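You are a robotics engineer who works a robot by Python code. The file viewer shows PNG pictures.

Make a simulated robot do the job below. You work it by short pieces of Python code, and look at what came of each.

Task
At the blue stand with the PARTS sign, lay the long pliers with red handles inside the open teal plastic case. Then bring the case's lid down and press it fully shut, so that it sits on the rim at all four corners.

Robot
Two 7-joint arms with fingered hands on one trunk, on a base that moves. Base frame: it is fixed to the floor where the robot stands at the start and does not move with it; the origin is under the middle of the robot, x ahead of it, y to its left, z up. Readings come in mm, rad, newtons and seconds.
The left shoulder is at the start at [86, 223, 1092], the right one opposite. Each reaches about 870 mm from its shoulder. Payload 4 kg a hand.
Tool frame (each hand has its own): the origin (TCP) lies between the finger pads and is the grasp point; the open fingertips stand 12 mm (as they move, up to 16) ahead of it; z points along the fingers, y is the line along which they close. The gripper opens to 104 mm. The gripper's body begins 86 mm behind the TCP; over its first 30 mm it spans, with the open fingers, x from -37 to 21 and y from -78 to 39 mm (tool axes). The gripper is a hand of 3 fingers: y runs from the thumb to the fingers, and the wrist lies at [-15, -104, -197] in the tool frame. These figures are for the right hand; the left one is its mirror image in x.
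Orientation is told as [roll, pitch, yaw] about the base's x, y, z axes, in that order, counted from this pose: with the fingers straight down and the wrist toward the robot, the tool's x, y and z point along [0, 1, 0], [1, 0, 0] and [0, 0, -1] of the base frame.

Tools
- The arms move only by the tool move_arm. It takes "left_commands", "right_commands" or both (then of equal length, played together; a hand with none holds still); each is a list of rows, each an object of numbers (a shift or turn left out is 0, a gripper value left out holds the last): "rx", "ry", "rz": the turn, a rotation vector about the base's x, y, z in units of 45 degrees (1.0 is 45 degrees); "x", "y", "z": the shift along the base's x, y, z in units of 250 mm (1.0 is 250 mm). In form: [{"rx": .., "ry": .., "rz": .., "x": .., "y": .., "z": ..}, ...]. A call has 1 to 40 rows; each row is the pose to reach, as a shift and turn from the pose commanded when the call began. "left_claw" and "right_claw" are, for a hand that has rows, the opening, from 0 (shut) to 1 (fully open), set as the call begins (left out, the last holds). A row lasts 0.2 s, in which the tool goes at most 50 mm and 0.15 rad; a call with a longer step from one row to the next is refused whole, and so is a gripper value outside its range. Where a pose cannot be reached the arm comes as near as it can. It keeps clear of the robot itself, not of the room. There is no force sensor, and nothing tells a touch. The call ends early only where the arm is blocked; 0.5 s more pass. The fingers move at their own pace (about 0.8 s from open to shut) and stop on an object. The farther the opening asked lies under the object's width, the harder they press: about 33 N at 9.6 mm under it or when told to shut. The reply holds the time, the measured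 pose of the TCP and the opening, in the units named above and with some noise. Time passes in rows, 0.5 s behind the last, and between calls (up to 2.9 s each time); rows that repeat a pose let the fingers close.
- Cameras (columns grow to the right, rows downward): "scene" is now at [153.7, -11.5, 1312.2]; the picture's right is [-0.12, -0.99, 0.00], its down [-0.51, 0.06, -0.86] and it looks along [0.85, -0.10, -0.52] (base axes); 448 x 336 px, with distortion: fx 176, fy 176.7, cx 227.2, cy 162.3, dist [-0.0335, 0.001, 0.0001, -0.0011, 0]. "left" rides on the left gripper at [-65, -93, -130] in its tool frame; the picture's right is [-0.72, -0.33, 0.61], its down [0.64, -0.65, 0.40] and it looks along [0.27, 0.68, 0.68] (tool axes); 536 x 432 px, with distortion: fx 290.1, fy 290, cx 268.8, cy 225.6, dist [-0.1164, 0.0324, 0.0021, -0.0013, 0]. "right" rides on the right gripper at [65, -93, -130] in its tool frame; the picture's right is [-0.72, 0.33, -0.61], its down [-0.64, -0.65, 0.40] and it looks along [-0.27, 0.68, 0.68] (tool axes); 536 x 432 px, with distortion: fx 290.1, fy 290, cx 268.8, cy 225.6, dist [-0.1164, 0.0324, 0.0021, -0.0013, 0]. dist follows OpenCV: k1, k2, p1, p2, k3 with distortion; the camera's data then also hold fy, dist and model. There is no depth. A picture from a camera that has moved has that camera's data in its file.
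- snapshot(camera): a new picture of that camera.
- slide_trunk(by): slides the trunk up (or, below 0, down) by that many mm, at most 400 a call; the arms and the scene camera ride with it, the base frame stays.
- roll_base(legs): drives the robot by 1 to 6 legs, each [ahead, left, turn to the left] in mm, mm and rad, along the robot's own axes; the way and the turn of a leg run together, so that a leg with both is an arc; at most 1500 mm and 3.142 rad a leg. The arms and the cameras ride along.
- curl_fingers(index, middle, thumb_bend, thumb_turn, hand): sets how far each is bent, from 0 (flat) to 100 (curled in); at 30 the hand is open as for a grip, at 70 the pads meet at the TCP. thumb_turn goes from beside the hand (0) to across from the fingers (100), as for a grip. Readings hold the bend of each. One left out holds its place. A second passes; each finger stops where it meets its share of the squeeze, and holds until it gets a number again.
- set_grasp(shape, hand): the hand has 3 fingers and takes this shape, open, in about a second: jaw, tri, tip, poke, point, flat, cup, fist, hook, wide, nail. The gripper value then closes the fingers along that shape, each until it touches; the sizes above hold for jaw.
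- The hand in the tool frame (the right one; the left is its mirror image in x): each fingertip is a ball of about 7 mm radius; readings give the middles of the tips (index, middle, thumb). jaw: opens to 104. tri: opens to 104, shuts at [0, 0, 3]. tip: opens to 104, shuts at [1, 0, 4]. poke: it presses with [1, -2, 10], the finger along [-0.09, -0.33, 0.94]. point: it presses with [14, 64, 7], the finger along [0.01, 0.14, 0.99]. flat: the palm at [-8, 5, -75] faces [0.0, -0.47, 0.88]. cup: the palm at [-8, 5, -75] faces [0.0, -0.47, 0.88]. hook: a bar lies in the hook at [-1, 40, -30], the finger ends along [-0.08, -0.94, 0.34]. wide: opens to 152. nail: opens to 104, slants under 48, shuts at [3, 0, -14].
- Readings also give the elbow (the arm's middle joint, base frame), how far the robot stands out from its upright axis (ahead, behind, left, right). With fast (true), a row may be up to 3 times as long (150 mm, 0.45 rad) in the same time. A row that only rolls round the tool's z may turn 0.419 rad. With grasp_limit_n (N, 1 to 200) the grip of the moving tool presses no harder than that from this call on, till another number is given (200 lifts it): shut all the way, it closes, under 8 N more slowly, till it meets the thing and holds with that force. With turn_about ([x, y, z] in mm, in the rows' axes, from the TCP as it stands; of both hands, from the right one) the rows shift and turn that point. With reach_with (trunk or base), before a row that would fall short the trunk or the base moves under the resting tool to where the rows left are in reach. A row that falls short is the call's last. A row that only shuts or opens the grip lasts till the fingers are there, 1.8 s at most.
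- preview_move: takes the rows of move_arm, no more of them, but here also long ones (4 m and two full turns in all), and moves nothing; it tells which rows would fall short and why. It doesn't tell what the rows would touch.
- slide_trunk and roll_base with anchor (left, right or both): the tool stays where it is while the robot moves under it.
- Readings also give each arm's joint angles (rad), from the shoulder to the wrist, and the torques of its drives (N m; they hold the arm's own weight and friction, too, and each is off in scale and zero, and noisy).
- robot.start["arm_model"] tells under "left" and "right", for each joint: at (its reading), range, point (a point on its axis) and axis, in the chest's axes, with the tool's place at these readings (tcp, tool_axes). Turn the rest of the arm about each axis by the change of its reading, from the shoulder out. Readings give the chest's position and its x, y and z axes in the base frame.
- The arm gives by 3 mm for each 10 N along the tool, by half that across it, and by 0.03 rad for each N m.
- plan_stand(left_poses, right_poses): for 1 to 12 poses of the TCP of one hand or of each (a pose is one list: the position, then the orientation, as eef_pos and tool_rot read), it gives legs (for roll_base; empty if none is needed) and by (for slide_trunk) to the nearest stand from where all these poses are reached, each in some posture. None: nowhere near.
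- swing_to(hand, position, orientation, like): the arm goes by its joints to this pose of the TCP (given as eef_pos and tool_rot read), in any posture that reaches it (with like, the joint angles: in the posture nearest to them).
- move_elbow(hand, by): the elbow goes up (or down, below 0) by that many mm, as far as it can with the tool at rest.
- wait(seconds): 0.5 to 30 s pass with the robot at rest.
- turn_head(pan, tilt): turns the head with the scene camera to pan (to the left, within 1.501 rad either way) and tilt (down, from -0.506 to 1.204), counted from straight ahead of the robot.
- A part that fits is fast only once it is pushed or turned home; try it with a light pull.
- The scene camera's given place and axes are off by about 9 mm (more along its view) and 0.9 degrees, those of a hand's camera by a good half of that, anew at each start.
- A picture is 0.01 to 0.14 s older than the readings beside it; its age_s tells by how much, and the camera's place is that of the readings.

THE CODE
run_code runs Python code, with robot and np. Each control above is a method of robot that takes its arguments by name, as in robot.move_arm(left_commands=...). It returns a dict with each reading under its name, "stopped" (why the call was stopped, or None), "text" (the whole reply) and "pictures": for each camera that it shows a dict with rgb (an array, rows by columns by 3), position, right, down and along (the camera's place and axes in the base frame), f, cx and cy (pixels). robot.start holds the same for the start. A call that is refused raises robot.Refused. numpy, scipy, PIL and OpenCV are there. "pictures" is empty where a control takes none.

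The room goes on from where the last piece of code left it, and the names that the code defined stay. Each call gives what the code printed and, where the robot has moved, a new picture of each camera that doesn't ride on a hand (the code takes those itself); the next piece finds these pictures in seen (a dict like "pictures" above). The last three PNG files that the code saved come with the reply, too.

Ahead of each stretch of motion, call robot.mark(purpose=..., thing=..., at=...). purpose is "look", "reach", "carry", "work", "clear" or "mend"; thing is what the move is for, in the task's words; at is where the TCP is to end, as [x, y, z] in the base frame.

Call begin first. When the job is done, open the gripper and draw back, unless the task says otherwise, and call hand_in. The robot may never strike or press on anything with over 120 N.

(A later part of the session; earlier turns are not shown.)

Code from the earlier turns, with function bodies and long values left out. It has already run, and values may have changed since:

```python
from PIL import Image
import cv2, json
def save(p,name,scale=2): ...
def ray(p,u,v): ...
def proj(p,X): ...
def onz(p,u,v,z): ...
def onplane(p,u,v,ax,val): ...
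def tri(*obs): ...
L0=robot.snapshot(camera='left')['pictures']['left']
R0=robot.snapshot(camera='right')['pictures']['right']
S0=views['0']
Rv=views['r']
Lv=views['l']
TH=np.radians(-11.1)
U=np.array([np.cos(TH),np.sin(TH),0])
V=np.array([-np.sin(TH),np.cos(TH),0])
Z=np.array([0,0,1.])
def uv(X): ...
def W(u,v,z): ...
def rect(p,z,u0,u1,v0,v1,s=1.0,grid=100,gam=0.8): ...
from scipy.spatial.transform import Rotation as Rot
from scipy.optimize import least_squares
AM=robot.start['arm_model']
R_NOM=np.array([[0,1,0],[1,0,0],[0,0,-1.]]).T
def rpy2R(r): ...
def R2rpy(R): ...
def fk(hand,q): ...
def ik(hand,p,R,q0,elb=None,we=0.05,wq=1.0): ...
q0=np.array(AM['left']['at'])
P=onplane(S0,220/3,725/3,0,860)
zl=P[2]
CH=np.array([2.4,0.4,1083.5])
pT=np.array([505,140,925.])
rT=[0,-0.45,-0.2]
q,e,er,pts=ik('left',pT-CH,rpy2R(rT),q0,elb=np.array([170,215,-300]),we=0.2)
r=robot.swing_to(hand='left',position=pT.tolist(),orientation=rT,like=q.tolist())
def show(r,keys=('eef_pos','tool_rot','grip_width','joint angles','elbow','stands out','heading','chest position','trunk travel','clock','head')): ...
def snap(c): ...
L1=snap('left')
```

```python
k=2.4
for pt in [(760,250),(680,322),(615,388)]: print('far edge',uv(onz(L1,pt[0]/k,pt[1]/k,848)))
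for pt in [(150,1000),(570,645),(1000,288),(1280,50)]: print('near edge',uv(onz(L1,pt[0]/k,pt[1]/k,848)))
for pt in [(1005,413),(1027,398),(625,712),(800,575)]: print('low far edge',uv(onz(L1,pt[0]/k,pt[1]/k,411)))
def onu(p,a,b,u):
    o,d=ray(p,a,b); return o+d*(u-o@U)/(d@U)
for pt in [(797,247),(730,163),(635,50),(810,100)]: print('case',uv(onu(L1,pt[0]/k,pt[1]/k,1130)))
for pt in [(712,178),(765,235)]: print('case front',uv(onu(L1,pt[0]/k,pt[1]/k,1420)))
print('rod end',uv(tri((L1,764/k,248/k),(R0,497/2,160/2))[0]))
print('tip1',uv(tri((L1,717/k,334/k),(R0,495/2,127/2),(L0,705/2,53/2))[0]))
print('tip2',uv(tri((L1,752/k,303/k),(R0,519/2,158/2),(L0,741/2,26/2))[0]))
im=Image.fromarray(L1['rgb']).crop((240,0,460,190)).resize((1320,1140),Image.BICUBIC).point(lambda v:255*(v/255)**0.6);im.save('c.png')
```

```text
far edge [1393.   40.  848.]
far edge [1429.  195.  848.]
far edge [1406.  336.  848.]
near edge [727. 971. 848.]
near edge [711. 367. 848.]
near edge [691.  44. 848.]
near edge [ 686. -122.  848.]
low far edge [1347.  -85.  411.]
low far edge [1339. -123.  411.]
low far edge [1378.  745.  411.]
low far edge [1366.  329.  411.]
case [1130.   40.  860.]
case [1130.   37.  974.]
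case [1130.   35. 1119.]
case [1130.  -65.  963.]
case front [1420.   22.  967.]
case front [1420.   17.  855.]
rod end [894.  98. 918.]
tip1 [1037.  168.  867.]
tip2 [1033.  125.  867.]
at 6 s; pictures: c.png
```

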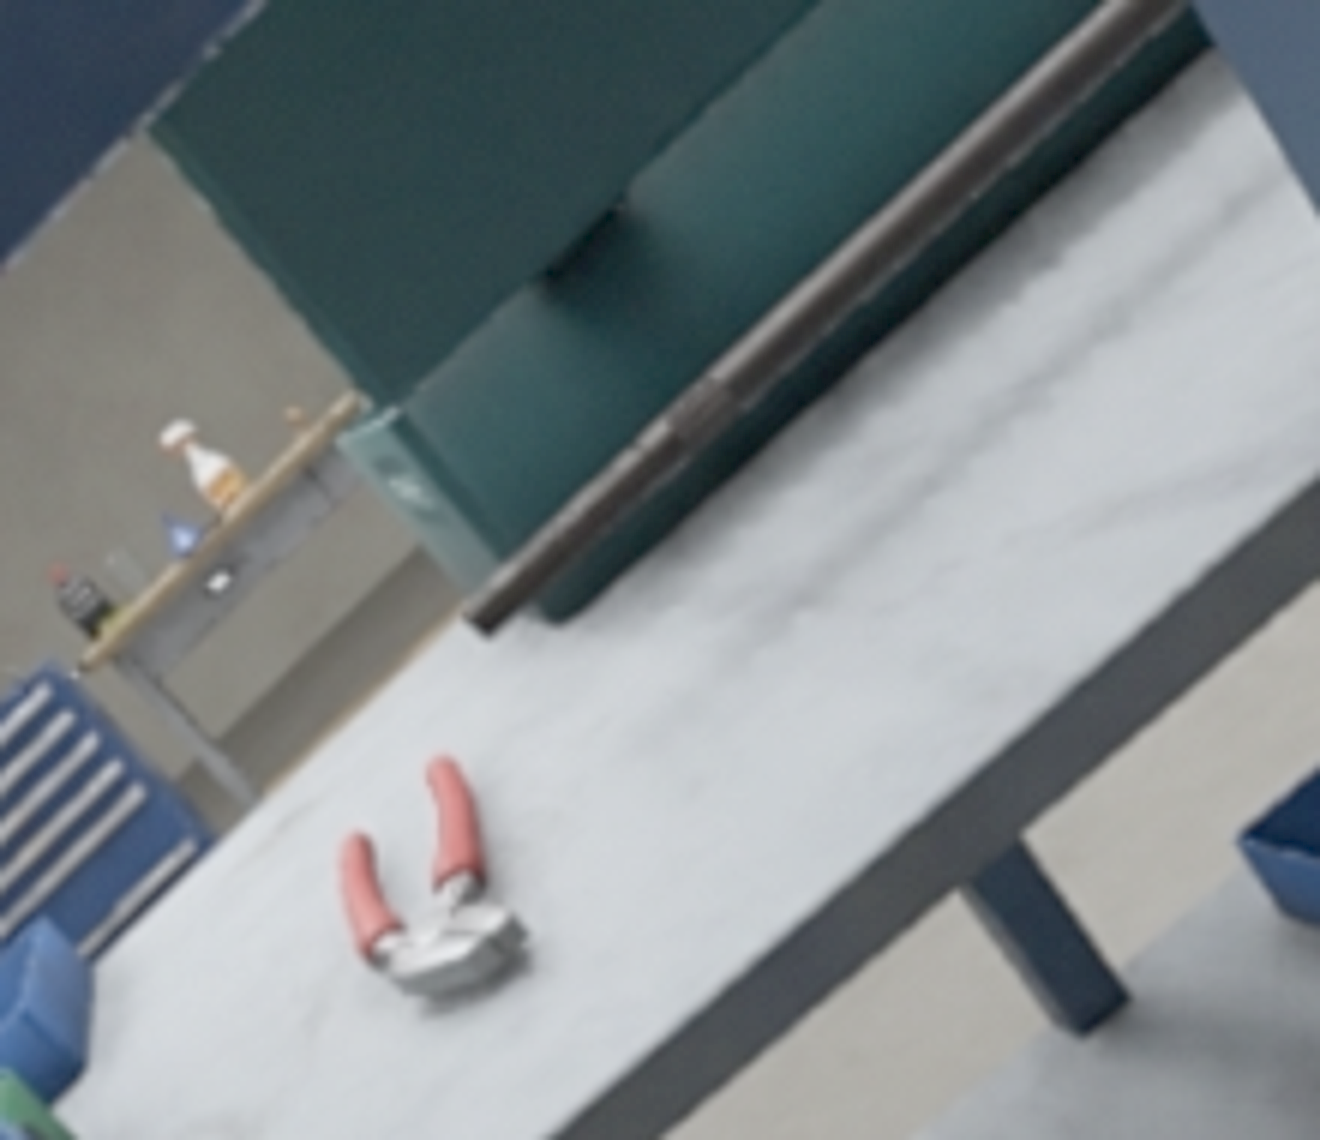

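```python
r=robot.move_elbow(hand='left',by=-160)
show(r); print(r['text'][:300])
```

```text
stopped: None
  clock 7.7
  left_eef_pos [505.8, 141.3, 923.3]
  left_tool_rot [0.0, -0.448, -0.204]
  left_grip_width 103.9
  left_joint angles [0.243, 0.171, -0.12, 2.498, 0.138, -1.597, 0.161]
  left_elbow [183.3, 273.9, 782.6]
  right_eef_pos [518.6, -196.1, 1031.6]
  right_tool_rot [-0.001, 0.002, 0.0]
  right_grip_width 103.6
  right_joint angles [0.934, 0.88, -0.244, 2.161, 0.983, -2.012, 0.895]
  right_elbow [323.6, -425.4, 1011.5]
  trunk travel left (down, up) [-500.0, 440.0]
  robot x, y, heading [0.4, -2.4, 0.004]
  stands out [595.0, 304.0, 330.0, 504.0]
  chest position [3.3, -0.3, 1084.3]
  head pan, tilt [1.299, 0.3]
clock: 7.7
left_eef_pos: [505.8, 141.3, 923.3]
left_tool_rot: [0.0, -0.448, -0.204]
left_grip_width: 103.9
left_shape: jaw
left_bend: [30.0, 30.0, 30.0, 97.0]
left_fingertips: [[-6.2, 58.5, 3.3], [12.0, 60.0, 3.9], [0.4, -58.6, 1.8]]
left_joint angles: [0.243, 0.171, -0.12, 2.498, 0.138, -1.597, 0.1
at 8 s; pictures: scene
```

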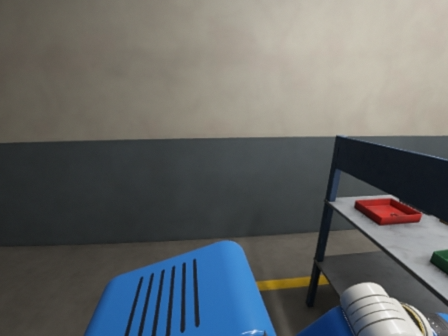

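```python
r=robot.swing_to(hand='right',position=[505,-140,925],orientation=[0,-0.45,0.2],like=[0.235,0.08,-0.095,2.495,0.1,-1.6,0.07])
show(r)
if r['right_elbow'][1]<-290:
    r=robot.move_elbow(hand='right',by=-200); show(r)
```

```text
stopped: None
  clock 9.3
  left_eef_pos [505.9, 141.1, 923.4]
  left_tool_rot [0.0, -0.448, -0.204]
  left_grip_width 103.9
  left_joint angles [0.248, 0.173, -0.12, 2.498, 0.138, -1.6, 0.164]
  left_elbow [182.9, 270.9, 784.0]
  right_eef_pos [504.9, -140.5, 922.8]
  right_tool_rot [-0.002, -0.451, 0.203]
  right_grip_width 103.5
  right_joint angles [0.483, 0.97, -0.492, 2.513, 0.347, -1.386, 0.974]
  right_elbow [224.4, -470.9, 933.0]
  trunk travel left (down, up) [-500.0, 440.0]
  robot x, y, heading [0.4, -2.4, 0.004]
  stands out [573.0, 305.0, 330.0, 545.0]
  chest position [2.3, -0.5, 1082.6]
  head pan, tilt [1.299, 0.3]
stopped: None
  clock 10.9
  left_eef_pos [505.5, 140.0, 924.0]
  left_tool_rot [0.0, -0.451, -0.203]
  left_grip_width 103.9
  left_joint angles [0.243, 0.173, -0.124, 2.496, 0.134, -1.595, 0.164]
  left_elbow [181.3, 272.7, 783.9]
  right_eef_pos [507.0, -138.7, 923.9]
  right_tool_rot [0.0, -0.45, 0.201]
  right_grip_width 103.5
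  right_joint angles [0.241, 0.175, -0.126, 2.496, 0.133, -1.59, 0.168]
  right_elbow [179.4, -272.4, 787.8]
  trunk travel left (down, up) [-500.0, 440.0]
  robot x, y, heading [0.4, -2.4, 0.004]
  stands out [573.0, 304.0, 331.0, 331.0]
  chest position [0.4, 0.4, 1085.6]
  head pan, tilt [1.299, 0.3]
at 11 s; pictures: scene
```

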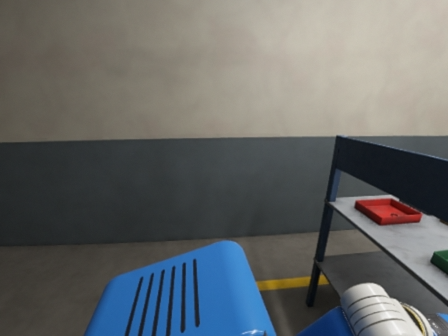

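```python
def leg_to(cur,tgt):
    x,y,h=cur;X,Y,H=tgt;th=(H-h+np.pi)%(2*np.pi)-np.pi
    d=np.array([X-x,Y-y]);a=-(h+th/2);c,s=np.cos(a),np.sin(a)
    d=np.array([c*d[0]-s*d[1],s*d[0]+c*d[1]])/np.sinc(th/2/np.pi)
    return [float(d[0]),float(d[1]),float(th)]
def pose(r): return np.array(r['robot x, y, heading'],float)
T=W(0,1260,0)
lg=leg_to(pose(r),[T[0],T[1],TH]);print(lg)
robot.mark(purpose="reach", thing="front of the blue stand with the PARTS sign", at=W(505,1120,925).round().tolist())
r=robot.turn_head(pan=0.0,tilt=0.6)
S1=snap('scene')
r=robot.roll_base(legs=[lg]);show(r)
S2=snap('scene');L2=snap('left');R2=snap('right')
save(S2,'scene.png',3);save(L2,'left.png',2);save(R2,'right.png',2)
print(uv([*pose(r)[:2],0]))
```

```text
[123.94431642329158, 1258.247211210266, -0.19773154697137052]
stopped: None
  clock 19.1
  left_eef_pos [778.3, 1284.6, 923.2]
  left_tool_rot [-0.004, -0.45, -0.407]
  left_grip_width 103.9
  left_joint angles [0.243, 0.173, -0.126, 2.496, 0.134, -1.595, 0.164]
  left_elbow [485.7, 1477.9, 784.3]
  right_eef_pos [720.5, 1009.4, 923.2]
  right_tool_rot [-0.005, -0.449, -0.003]
  right_grip_width 103.5
  right_joint angles [0.239, 0.178, -0.127, 2.498, 0.133, -1.59, 0.169]
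  right_elbow [374.0, 944.4, 786.7]
  trunk travel left (down, up) [-500.0, 440.0]
  robot x, y, heading [252.0, 1251.9, -0.206]
  stands out [573.0, 322.0, 333.0, 331.0]
  chest position [255.7, 1251.4, 1084.3]
  head pan, tilt [0.0, 0.6]
[   6. 1277.    0.]
at 19 s; pictures: scene, scene.png, left.png, right.png
```

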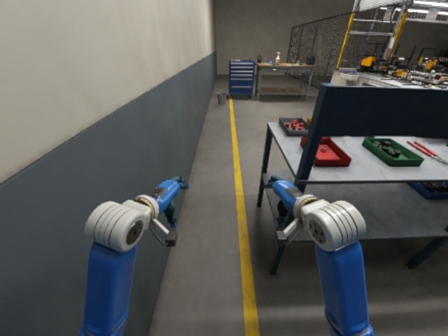

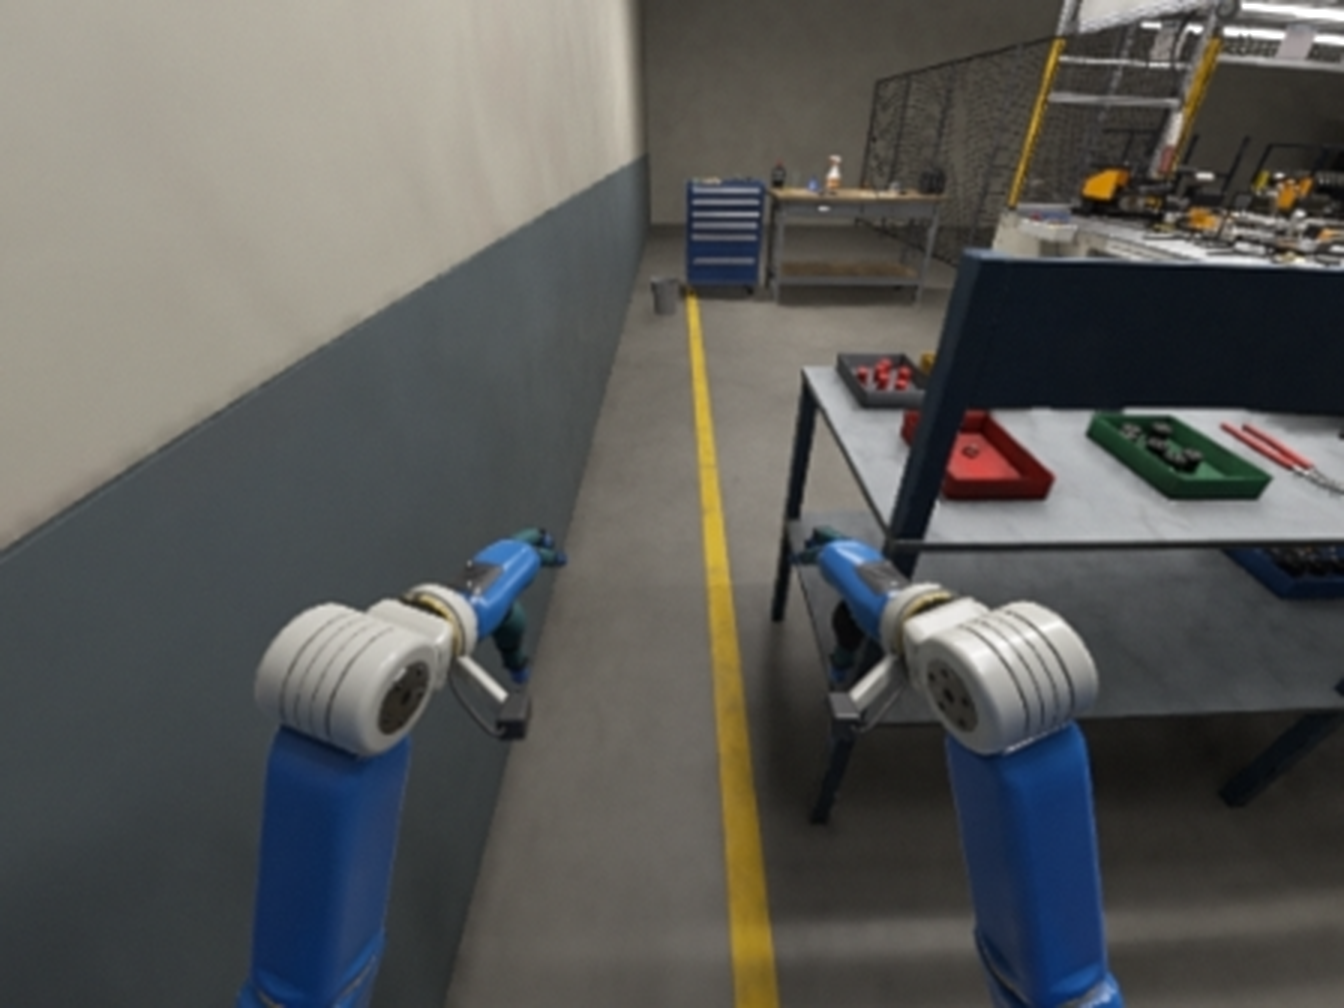

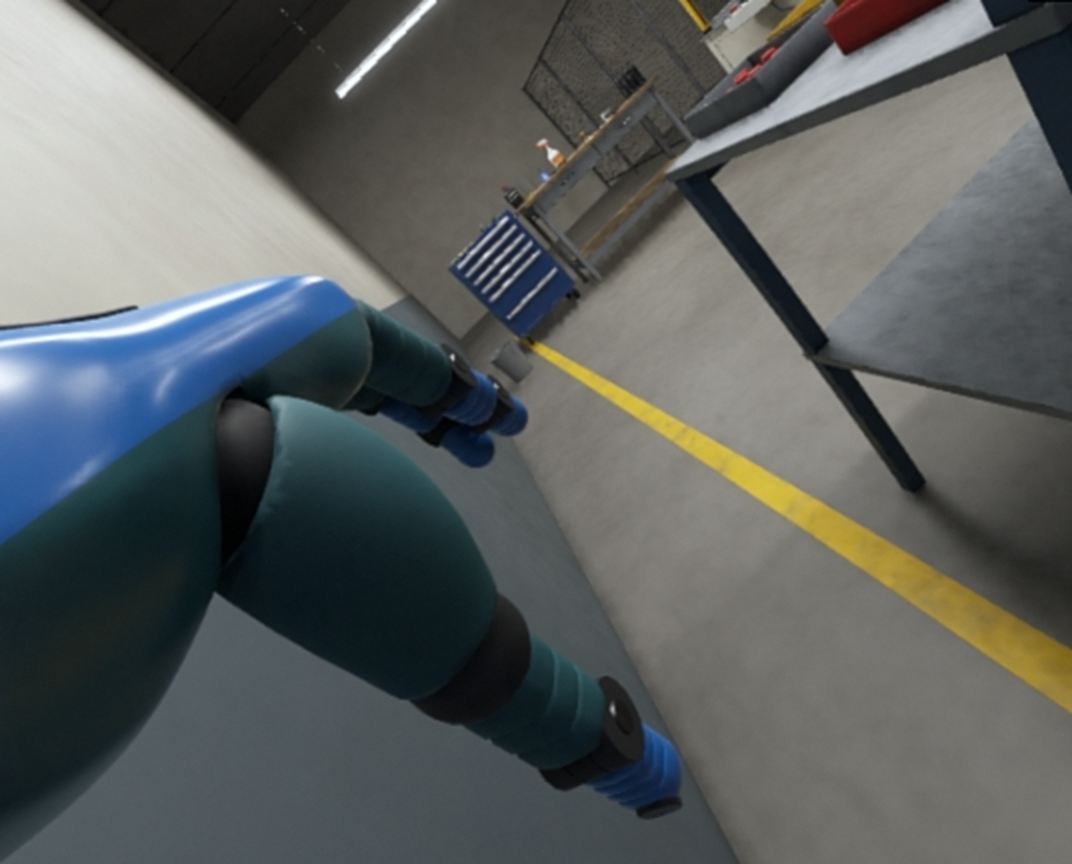

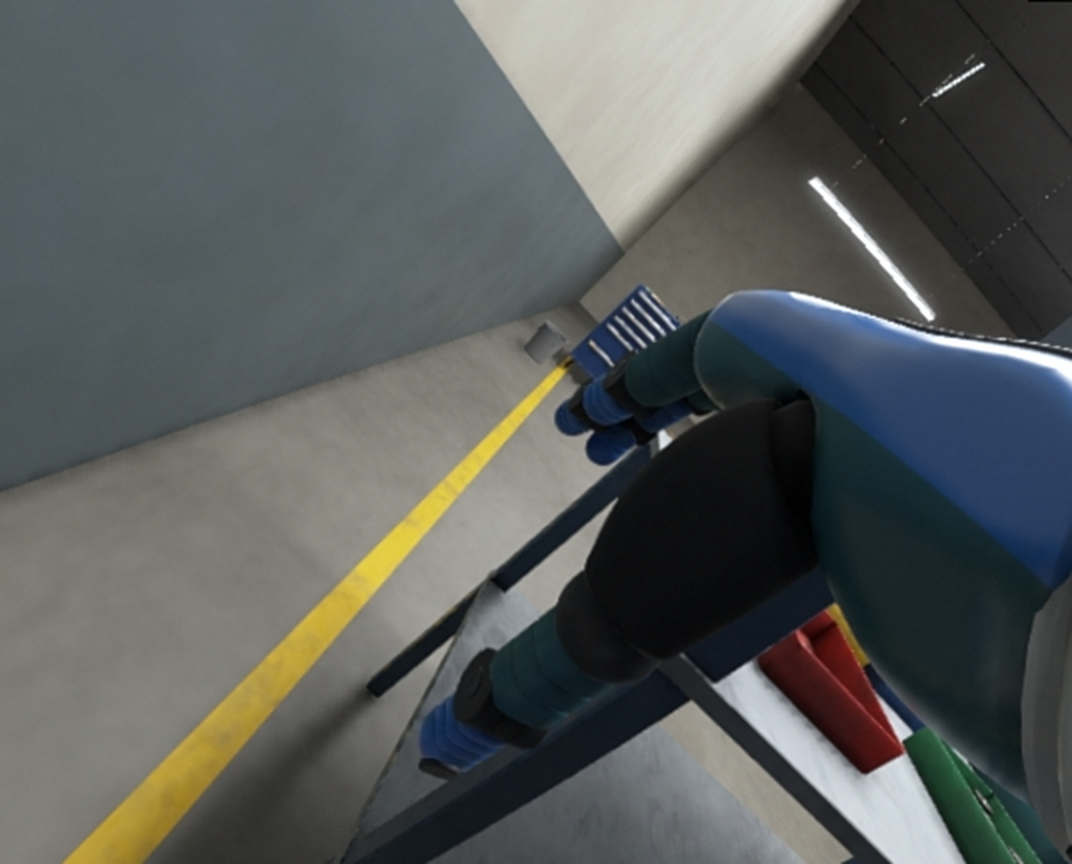

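```python
def subedge(p,pts,w=3):
    # refine points to strongest horizontal gradient
    g=cv2.GaussianBlur(cv2.cvtColor(p['rgb'],cv2.COLOR_RGB2GRAY).astype(np.float32),(0,0),0.8);out=[]
    for a,b in pts:
        b=int(round(b));xs=np.arange(int(a)-w,int(a)+w+2);gr=np.abs(g[b,xs+1]-g[b,xs-1]);i=int(np.argmax(gr[1:-1]))+1
        d=(gr[i-1]-gr[i+1])/(2*(gr[i-1]-2*gr[i]+gr[i+1])+1e-9);out.append((xs[i]+d,b))
    return out
def P(a,b,k): return ((a+0.5)/k-0.5,(b+0.5)/k-0.5)
print('wall scene',[uv(onz(S2,*P(a,b,3),0))[:2].tolist() for a,b in [(446,1005),(478,870),(508,755),(548,605),(583,440),(617,345),(645,245)]])
print('wall left',[uv(onz(L2,*P(a,b,2),0))[:2].tolist() for a,b in [(738,860),(660,716),(600,606),(520,455)]])
print('wall right',[uv(onz(R2,*P(a,b,2),0))[:2].tolist() for a,b in [(2,490),(200,424),(400,356),(530,316)]])
print('paint',[uv(onplane(S2,*P(a,b,3),2,1200))[:2].tolist() for a,b in [(2,548),(300,361)]])
print('near foot',uv(onz(S2,*P(811,822,3),0)),'far foot',uv(onz(S2,*P(771,620,3),0)),uv(onz(L2,*P(905,489,2),0)),uv(onz(R2,*P(367,688,2),0)))
print('far top corner',uv(tri((S2,*P(802,368,3)),(L2,*P(667,174,2)),(R2,*P(657,433,2)))[0]), uv(onz(S2,*P(802,368,3),848)))
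print('far low corner',uv(tri((S2,*P(784,522,3)),(L2,*P(806,354,2)),(R2,*P(491,573,2)))[0]))
print('near top corner',uv(onz(S2,*P(885,541,3),848)), uv(tri((S2,*P(885,541,3)),(S0,*P(97,545,3)))[0]))
print('yellow',[uv(onz(S2,*P(a,b,3),0))[:2].tolist() for a,b in [(758,1005),(720,600),(692,300)]],[uv(onz(L2,*P(a,b,2),0))[:2].tolist() for a,b in [(1070,680),(530,344)]],[uv(onz(R2,*P(a,b,2),0))[:2].tolist() for a,b in [(105,860),(566,365)]])
im=rect(S2,0,300,3000,500,2000,s=3,grid=200);im2=rect(R2,0,300,3000,500,2000,s=3,grid=200);im3=rect(L2,0,300,3000,500,2000,s=3,grid=200)
Image.fromarray(np.hstack([im,im2,im3])).save('a.png')
```

```text
wall scene [[395.0, 1701.0], [615.0, 1706.0], [871.0, 1705.0], [1379.0, 1703.0], [2481.0, 1746.0], [3861.0, 1702.0], [7724.0, 1686.0]]
wall left [[1006.0, 1699.0], [1380.0, 1699.0], [1879.0, 1700.0], [3560.0, 1690.0]]
wall right [[1084.0, 1695.0], [1592.0, 1686.0], [2927.0, 1683.0], [6320.0, 1654.0]]
paint [[282.0, 1490.0], [439.0, 1485.0]]
near foot [706. 970.   0.] far foot [1309.  975.    0.] [1353.  948.    0.] [1343.  941.   -0.]
far top corner [1270.  983.  864.] [1306.  987.  848.]
far low corner [1197. 1004.  506.]
near top corner [698. 996. 848.] [719. 984. 826.]
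yellow [[392.0, 1130.0], [1397.0, 1133.0], [5044.0, 1132.0]] [[863.0, 1117.0], [5790.0, 1076.0]] [[793.0, 1117.0], [5850.0, 1047.0]]
at 19 s; pictures: a.png
```

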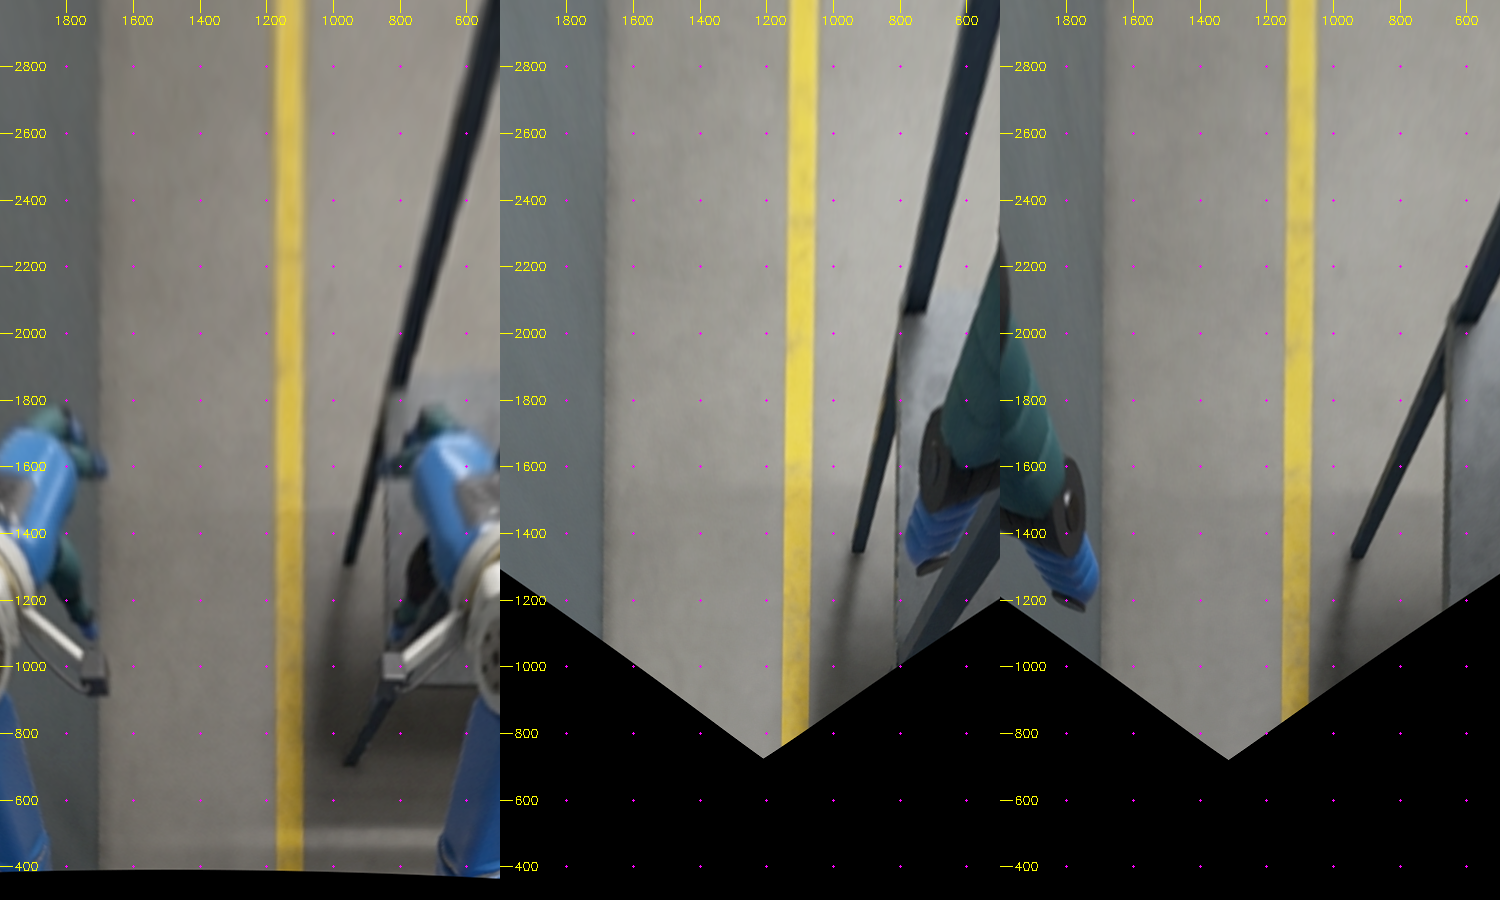

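```python
HD=-0.199
def lane(u): # centre line of the gap
    return W(u,1333-0.005*(u-1000),0)
T=lane(300)
r=robot.roll_base(legs=[leg_to(pose(r),[T[0],T[1],HD])]);show(r,('heading','stands out'))
print(uv([*pose(r)[:2],0]))
S3=snap('scene');L3=snap('left');R3=snap('right')
Image.fromarray(np.hstack([rect(S3,0,500,2500,700,1900,s=2.5,grid=100),rect(R3,0,500,2500,700,1900,s=2.5,grid=100),rect(L3,0,500,2500,700,1900,s=2.5,grid=100)])).save('a.png')
save(S3,'scene.png',3)
```

```text
stopped: None
  robot x, y, heading [548.9, 1247.9, -0.201]
  stands out [574.0, 334.0, 331.0, 333.0]
[ 298. 1330.    0.]
at 21 s; pictures: scene, a.png, scene.png
```

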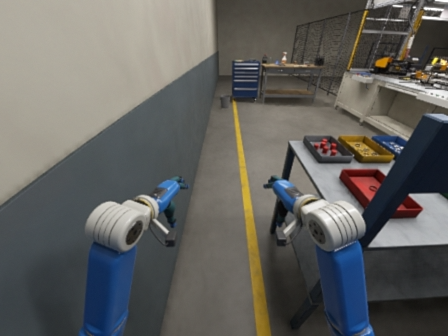

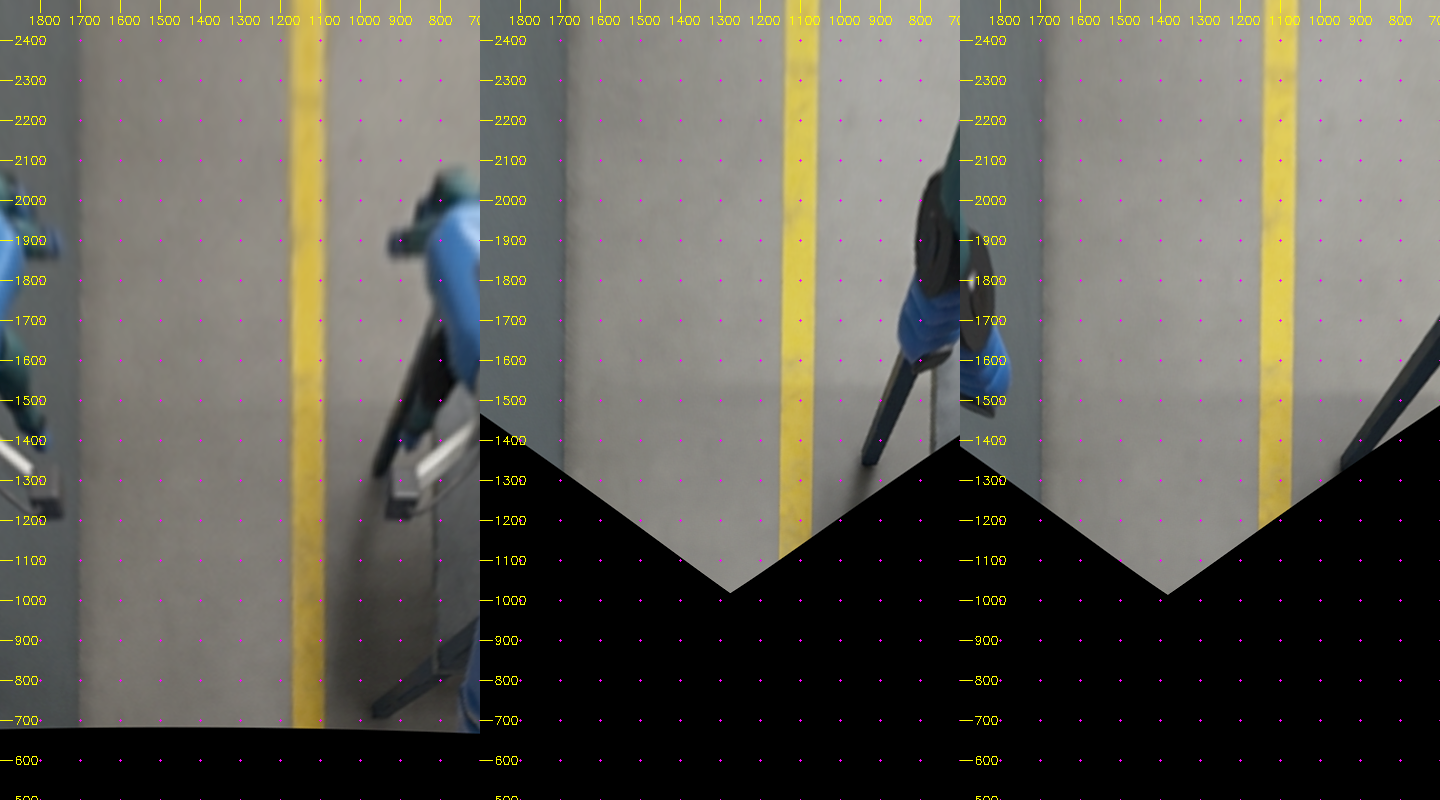

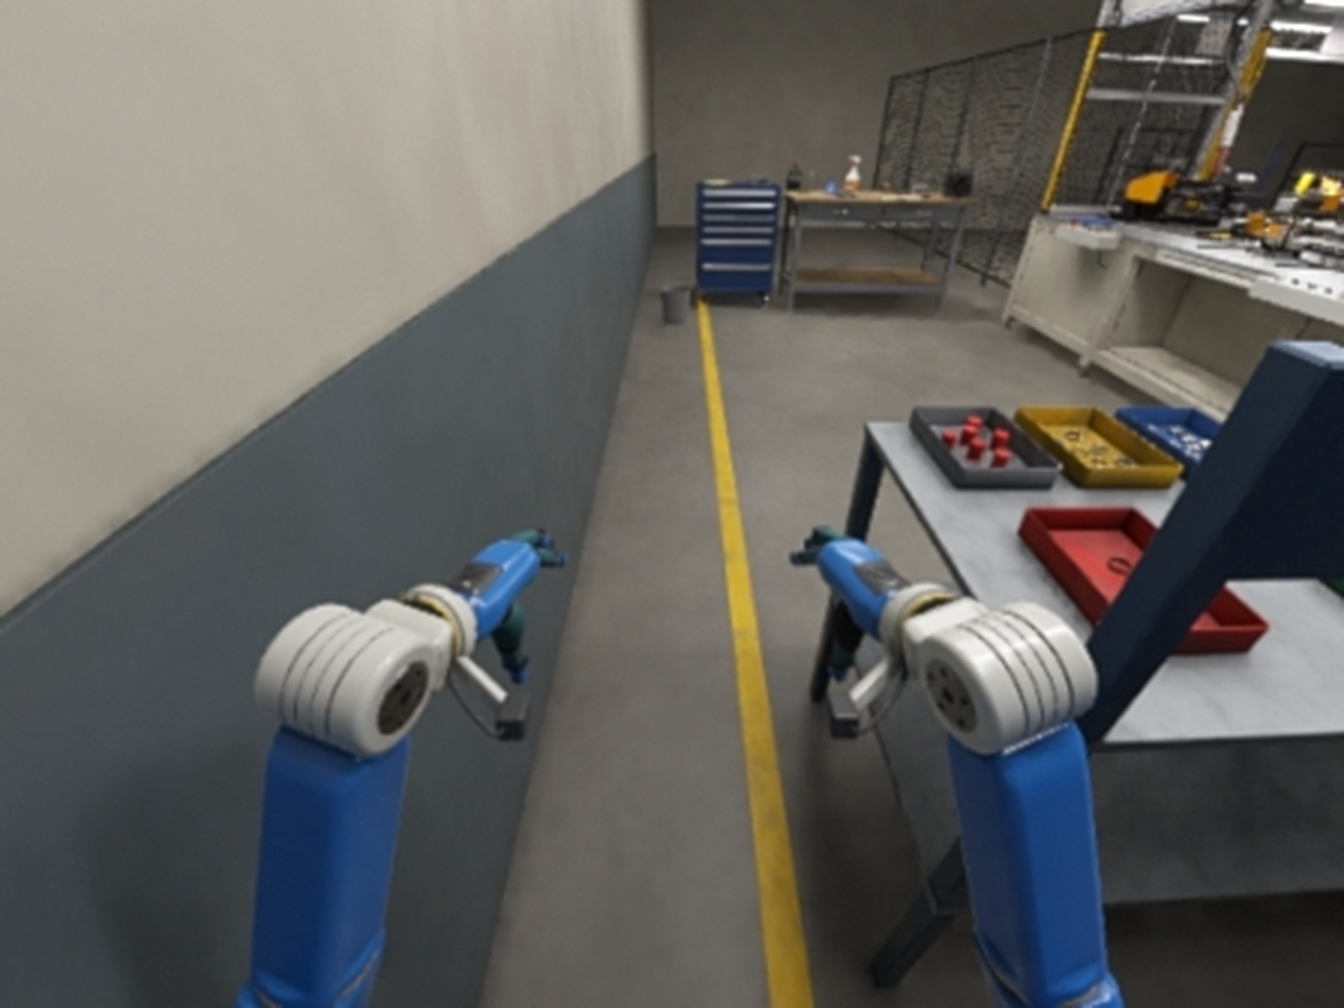

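```python
print('post top',uv(tri((S3,*P(1272,345,3)),(S2,*P(963,253,3)))[0]),'far corner',uv(tri((S3,*P(865,424,3)),(S2,*P(802,368,3)))[0]))
T=lane(1000)
r=robot.roll_base(legs=[leg_to(pose(r),[T[0],T[1],HD])]);show(r,('heading','stands out','clock'))
c=uv([*pose(r)[:2],0]);print(c)
if r['stopped'] is None and abs(c[1]-1333)<15:
    T=lane(1850)
    r=robot.roll_base(legs=[leg_to(pose(r),[T[0],T[1],HD])]);show(r,('heading','stands out','clock'))
    print(uv([*pose(r)[:2],0]))
```

```text
post top [ 753.  969. 1201.] far corner [1363.  972.  826.]
stopped: None
  clock 25.4
  robot x, y, heading [1223.3, 1118.1, -0.197]
  stands out [572.0, 335.0, 331.0, 333.0]
[ 985. 1333.    0.]
stopped: None
  clock 30.3
  robot x, y, heading [2077.4, 954.3, -0.194]
  stands out [573.0, 335.0, 331.0, 333.0]
[1855. 1336.    0.]
at 30 s; pictures: scene
```

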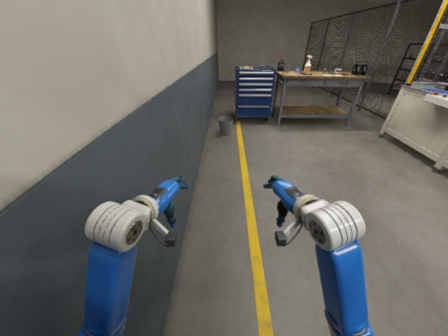

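```python
r=robot.turn_head(pan=-1.5,tilt=0.5)
S4=snap('scene');save(S4,'scene.png',3)
```

```text
at 32 s; pictures: scene, scene.png
```

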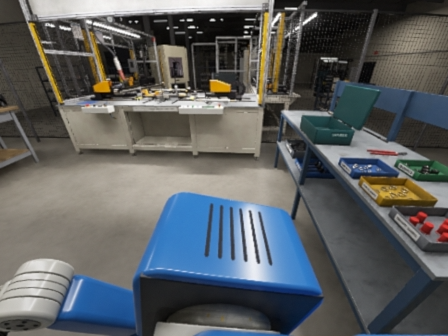

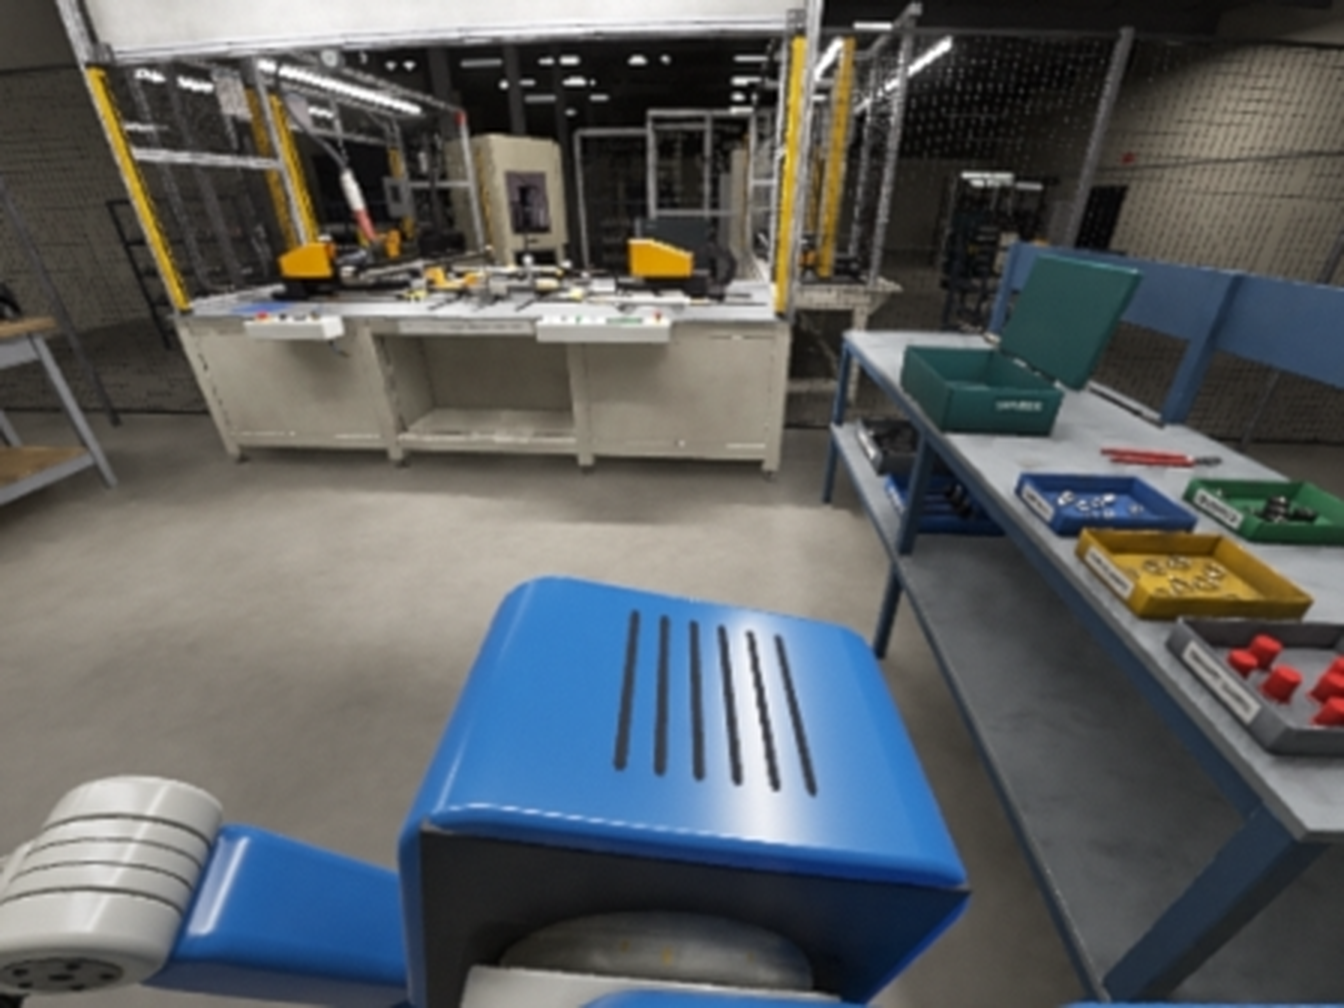

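```python
way=[(2060,1060,HD-0.35),(2330,520,HD-np.pi/2),(2060,-30,HD-np.pi)]
cur=pose(r);legs=[]
for u_,v_,h_ in way:
    T=W(u_,v_,0);legs.append(leg_to(cur,[T[0],T[1],h_]));cur=[T[0],T[1],h_]
print(np.round(legs,2))
robot.mark(purpose="reach", thing="front of the blue stand with the PARTS sign", at=W(1555,110,925).round().tolist())
r=robot.roll_base(legs=legs);show(r,('heading','stands out','clock'))
r=robot.turn_head(pan=0.0,tilt=0.35)
print(uv([*pose(r)[:2],0]))
S5=snap('scene');L5=snap('left');R5=snap('right')
save(S5,'scene.png',3);save(L5,'left.png',2);save(R5,'right.png',2)
```

```text
[[ 252.21 -236.87   -0.36]
 [ 636.5   -90.66   -1.22]
 [ 642.86  223.3    -1.57]]
stopped: None
  clock 41.6
  robot x, y, heading [2007.0, -437.9, 2.957]
  stands out [572.0, 338.0, 331.0, 333.0]
[2054.  -43.    0.]
at 44 s; pictures: scene, scene.png, left.png, right.png
```

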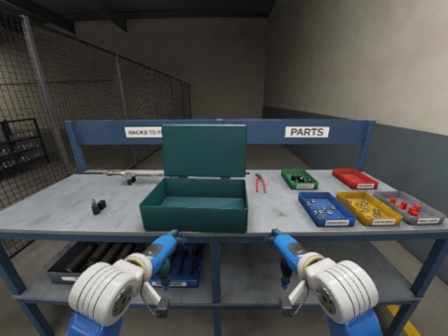

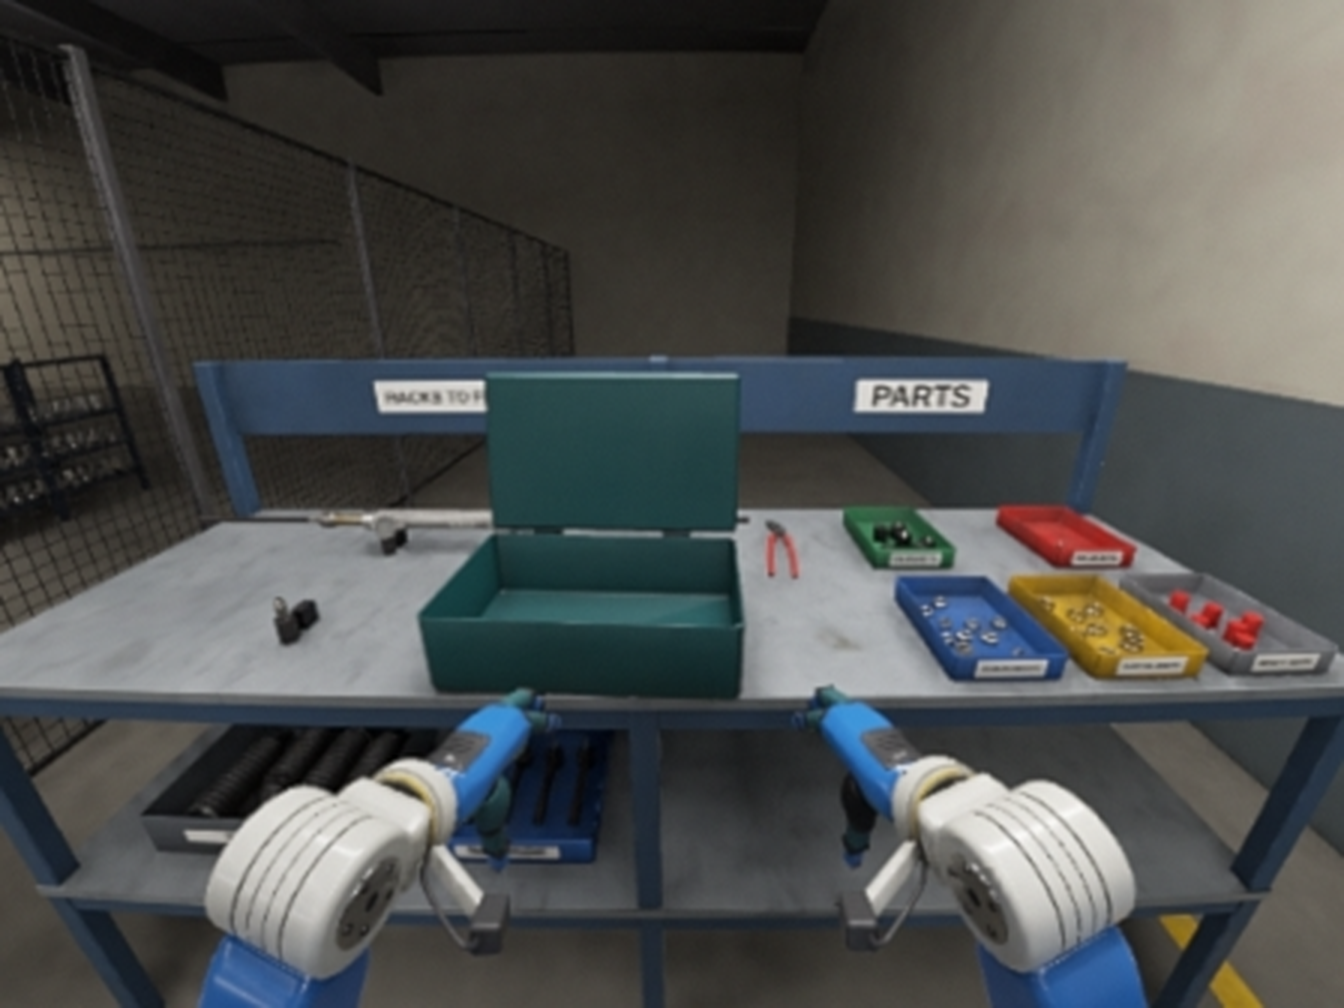

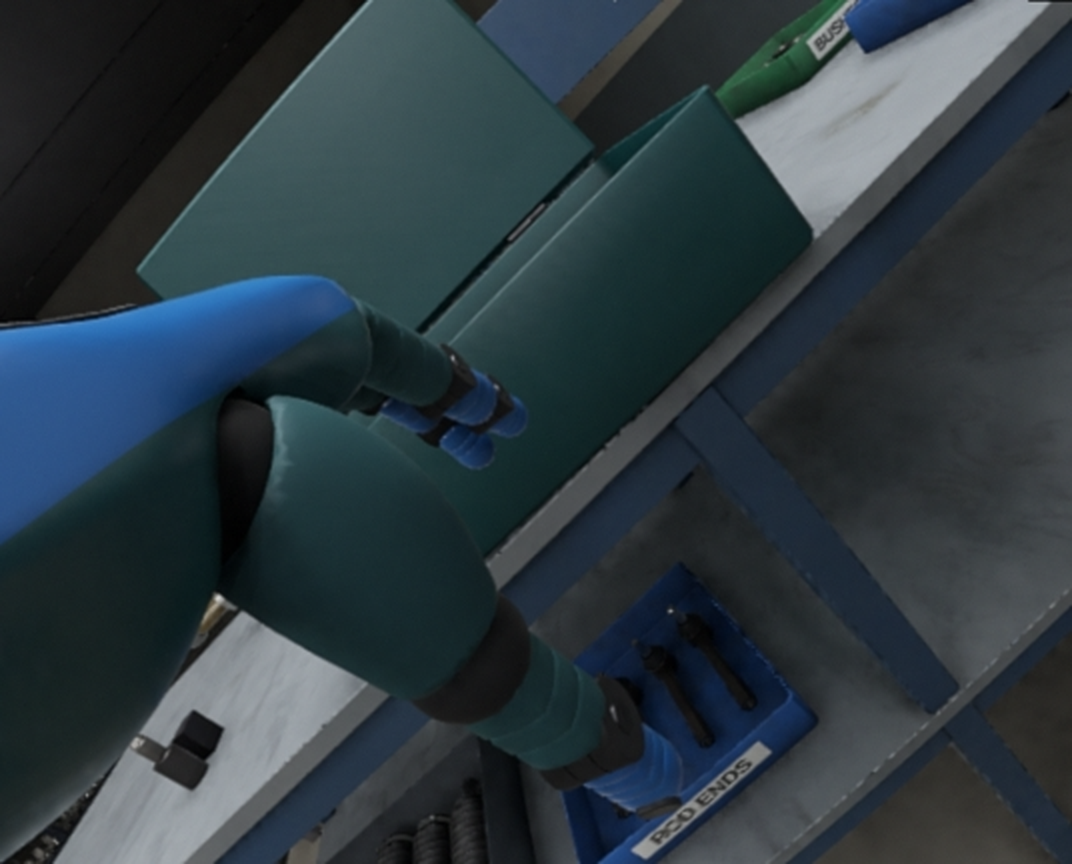

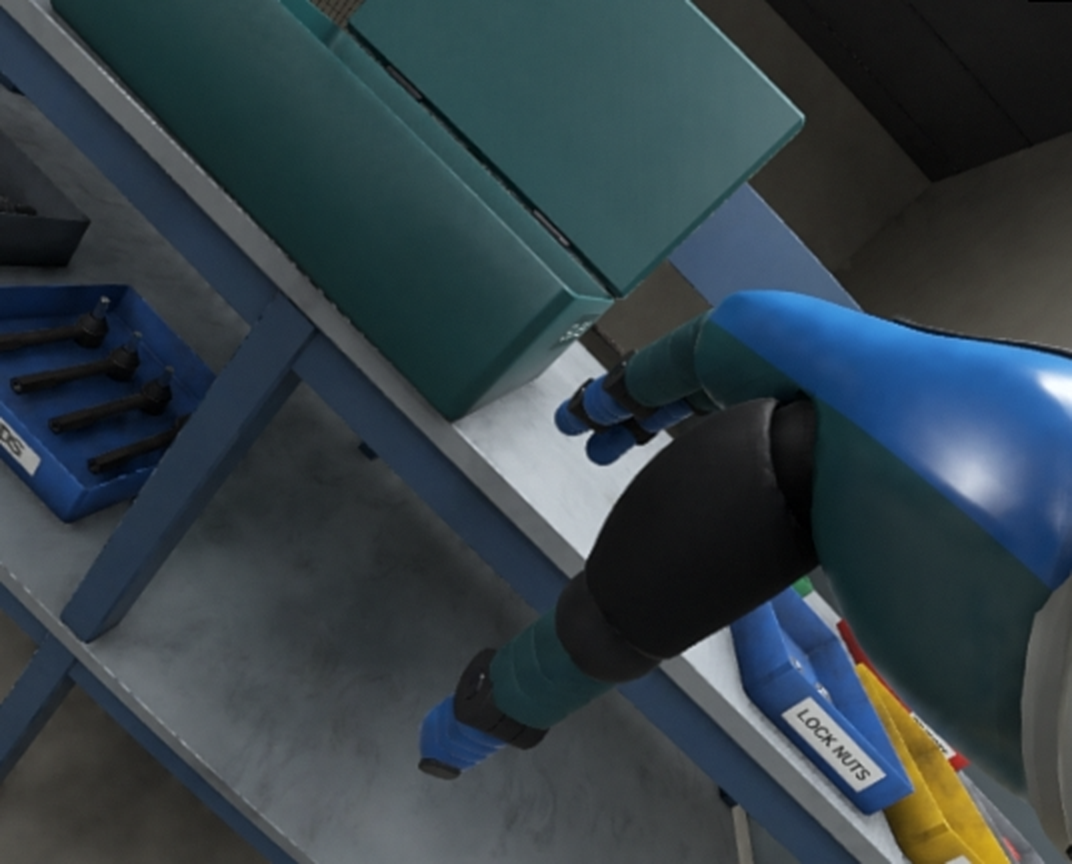

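```python
def T3(name,*obs):
    X,e=tri(*[(p,*P(a,b,k)) for p,a,b,k in obs]);print(name,uv(X),e);return X
T3('front top R',(L5,706,86,2),(R5,572,295,2),(S5,742,628,3))
T3('front bot R',(L5,813,238,2),(R5,455,421,2),(S5,738,696,3))
T3('lid bot R',(L5,594,149,2),(R5,618,295,2),(S5,737,529,3))
T3('lid bot L',(R5,350,24,2),(S5,495,527,3),(S4,1001,350,3))
T3('lid top L',(L5,138,270,2),(S5,487,377,3),(S4,1037,256,3))
T3('lid top R',(R5,802,120,2),(S5,739,377,3),(S4,1133,272,3))
T3('front top L',(S5,420,619,3),(S4,906,347,3))
T3('back top R',(S5,735,541,3),(R5,612,301,2),(S4,1062,393,3))
T3('hinge R',(L5,527,223,2),(R5,551,227,2))
T3('leg low',(L5,930,714,2),(R5,62,617,2))
T3('tipA',(S5,771,576,3),(L1,752,303,2.4),(R0,519,158,2),(L0,741,26,2))
T3('tipB',(S5,795,577,3),(L1,717,334,2.4),(R0,495,127,2),(L0,705,53,2))
def crop(p,box,k,name,gam=0.7):
    im=Image.fromarray(p['rgb']).crop(box);im=im.resize((int(im.width*k),int(im.height*k)),Image.BICUBIC).point(lambda v:255*(v/255)**gam);im.save(name)
crop(S4,(290,75,420,170),10,'a.png');crop(R5,(150,0,420,220),5,'b.png');crop(L5,(50,0,420,200),4,'c.png')
```

```text
front top R [1375.   33.  970.] [2.4, 5.9, 6.2]
front bot R [1365.   35.  862.] [1.5, 7.1, 7.3]
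lid bot R [1124.   49.  980.] [2.6, 3.9, 3.8]
lid bot L [1086. -350.  963.] [16.5, 9.1, 18.4]
lid top L [1069. -342. 1212.] [10.9, 4.7, 12.8]
lid top R [1074.   50. 1212.] [7.8, 5.5, 7.3]
front top L [1350. -367.  950.] [9.9, 9.9]
back top R [1131.   48.  960.] [6.8, 12.0, 12.8]
hinge R [1102.  -42.  978.] [0.4, 0.4]
leg low [1333. -105.  414.] [6.5, 6.5]
tipA [1052.  123.  859.] [7.3, 5.7, 8.4, 1.2]
tipB [1055.  167.  859.] [8.6, 6.1, 7.7, 1.2]
at 44 s; pictures: a.png, b.png, c.png
```

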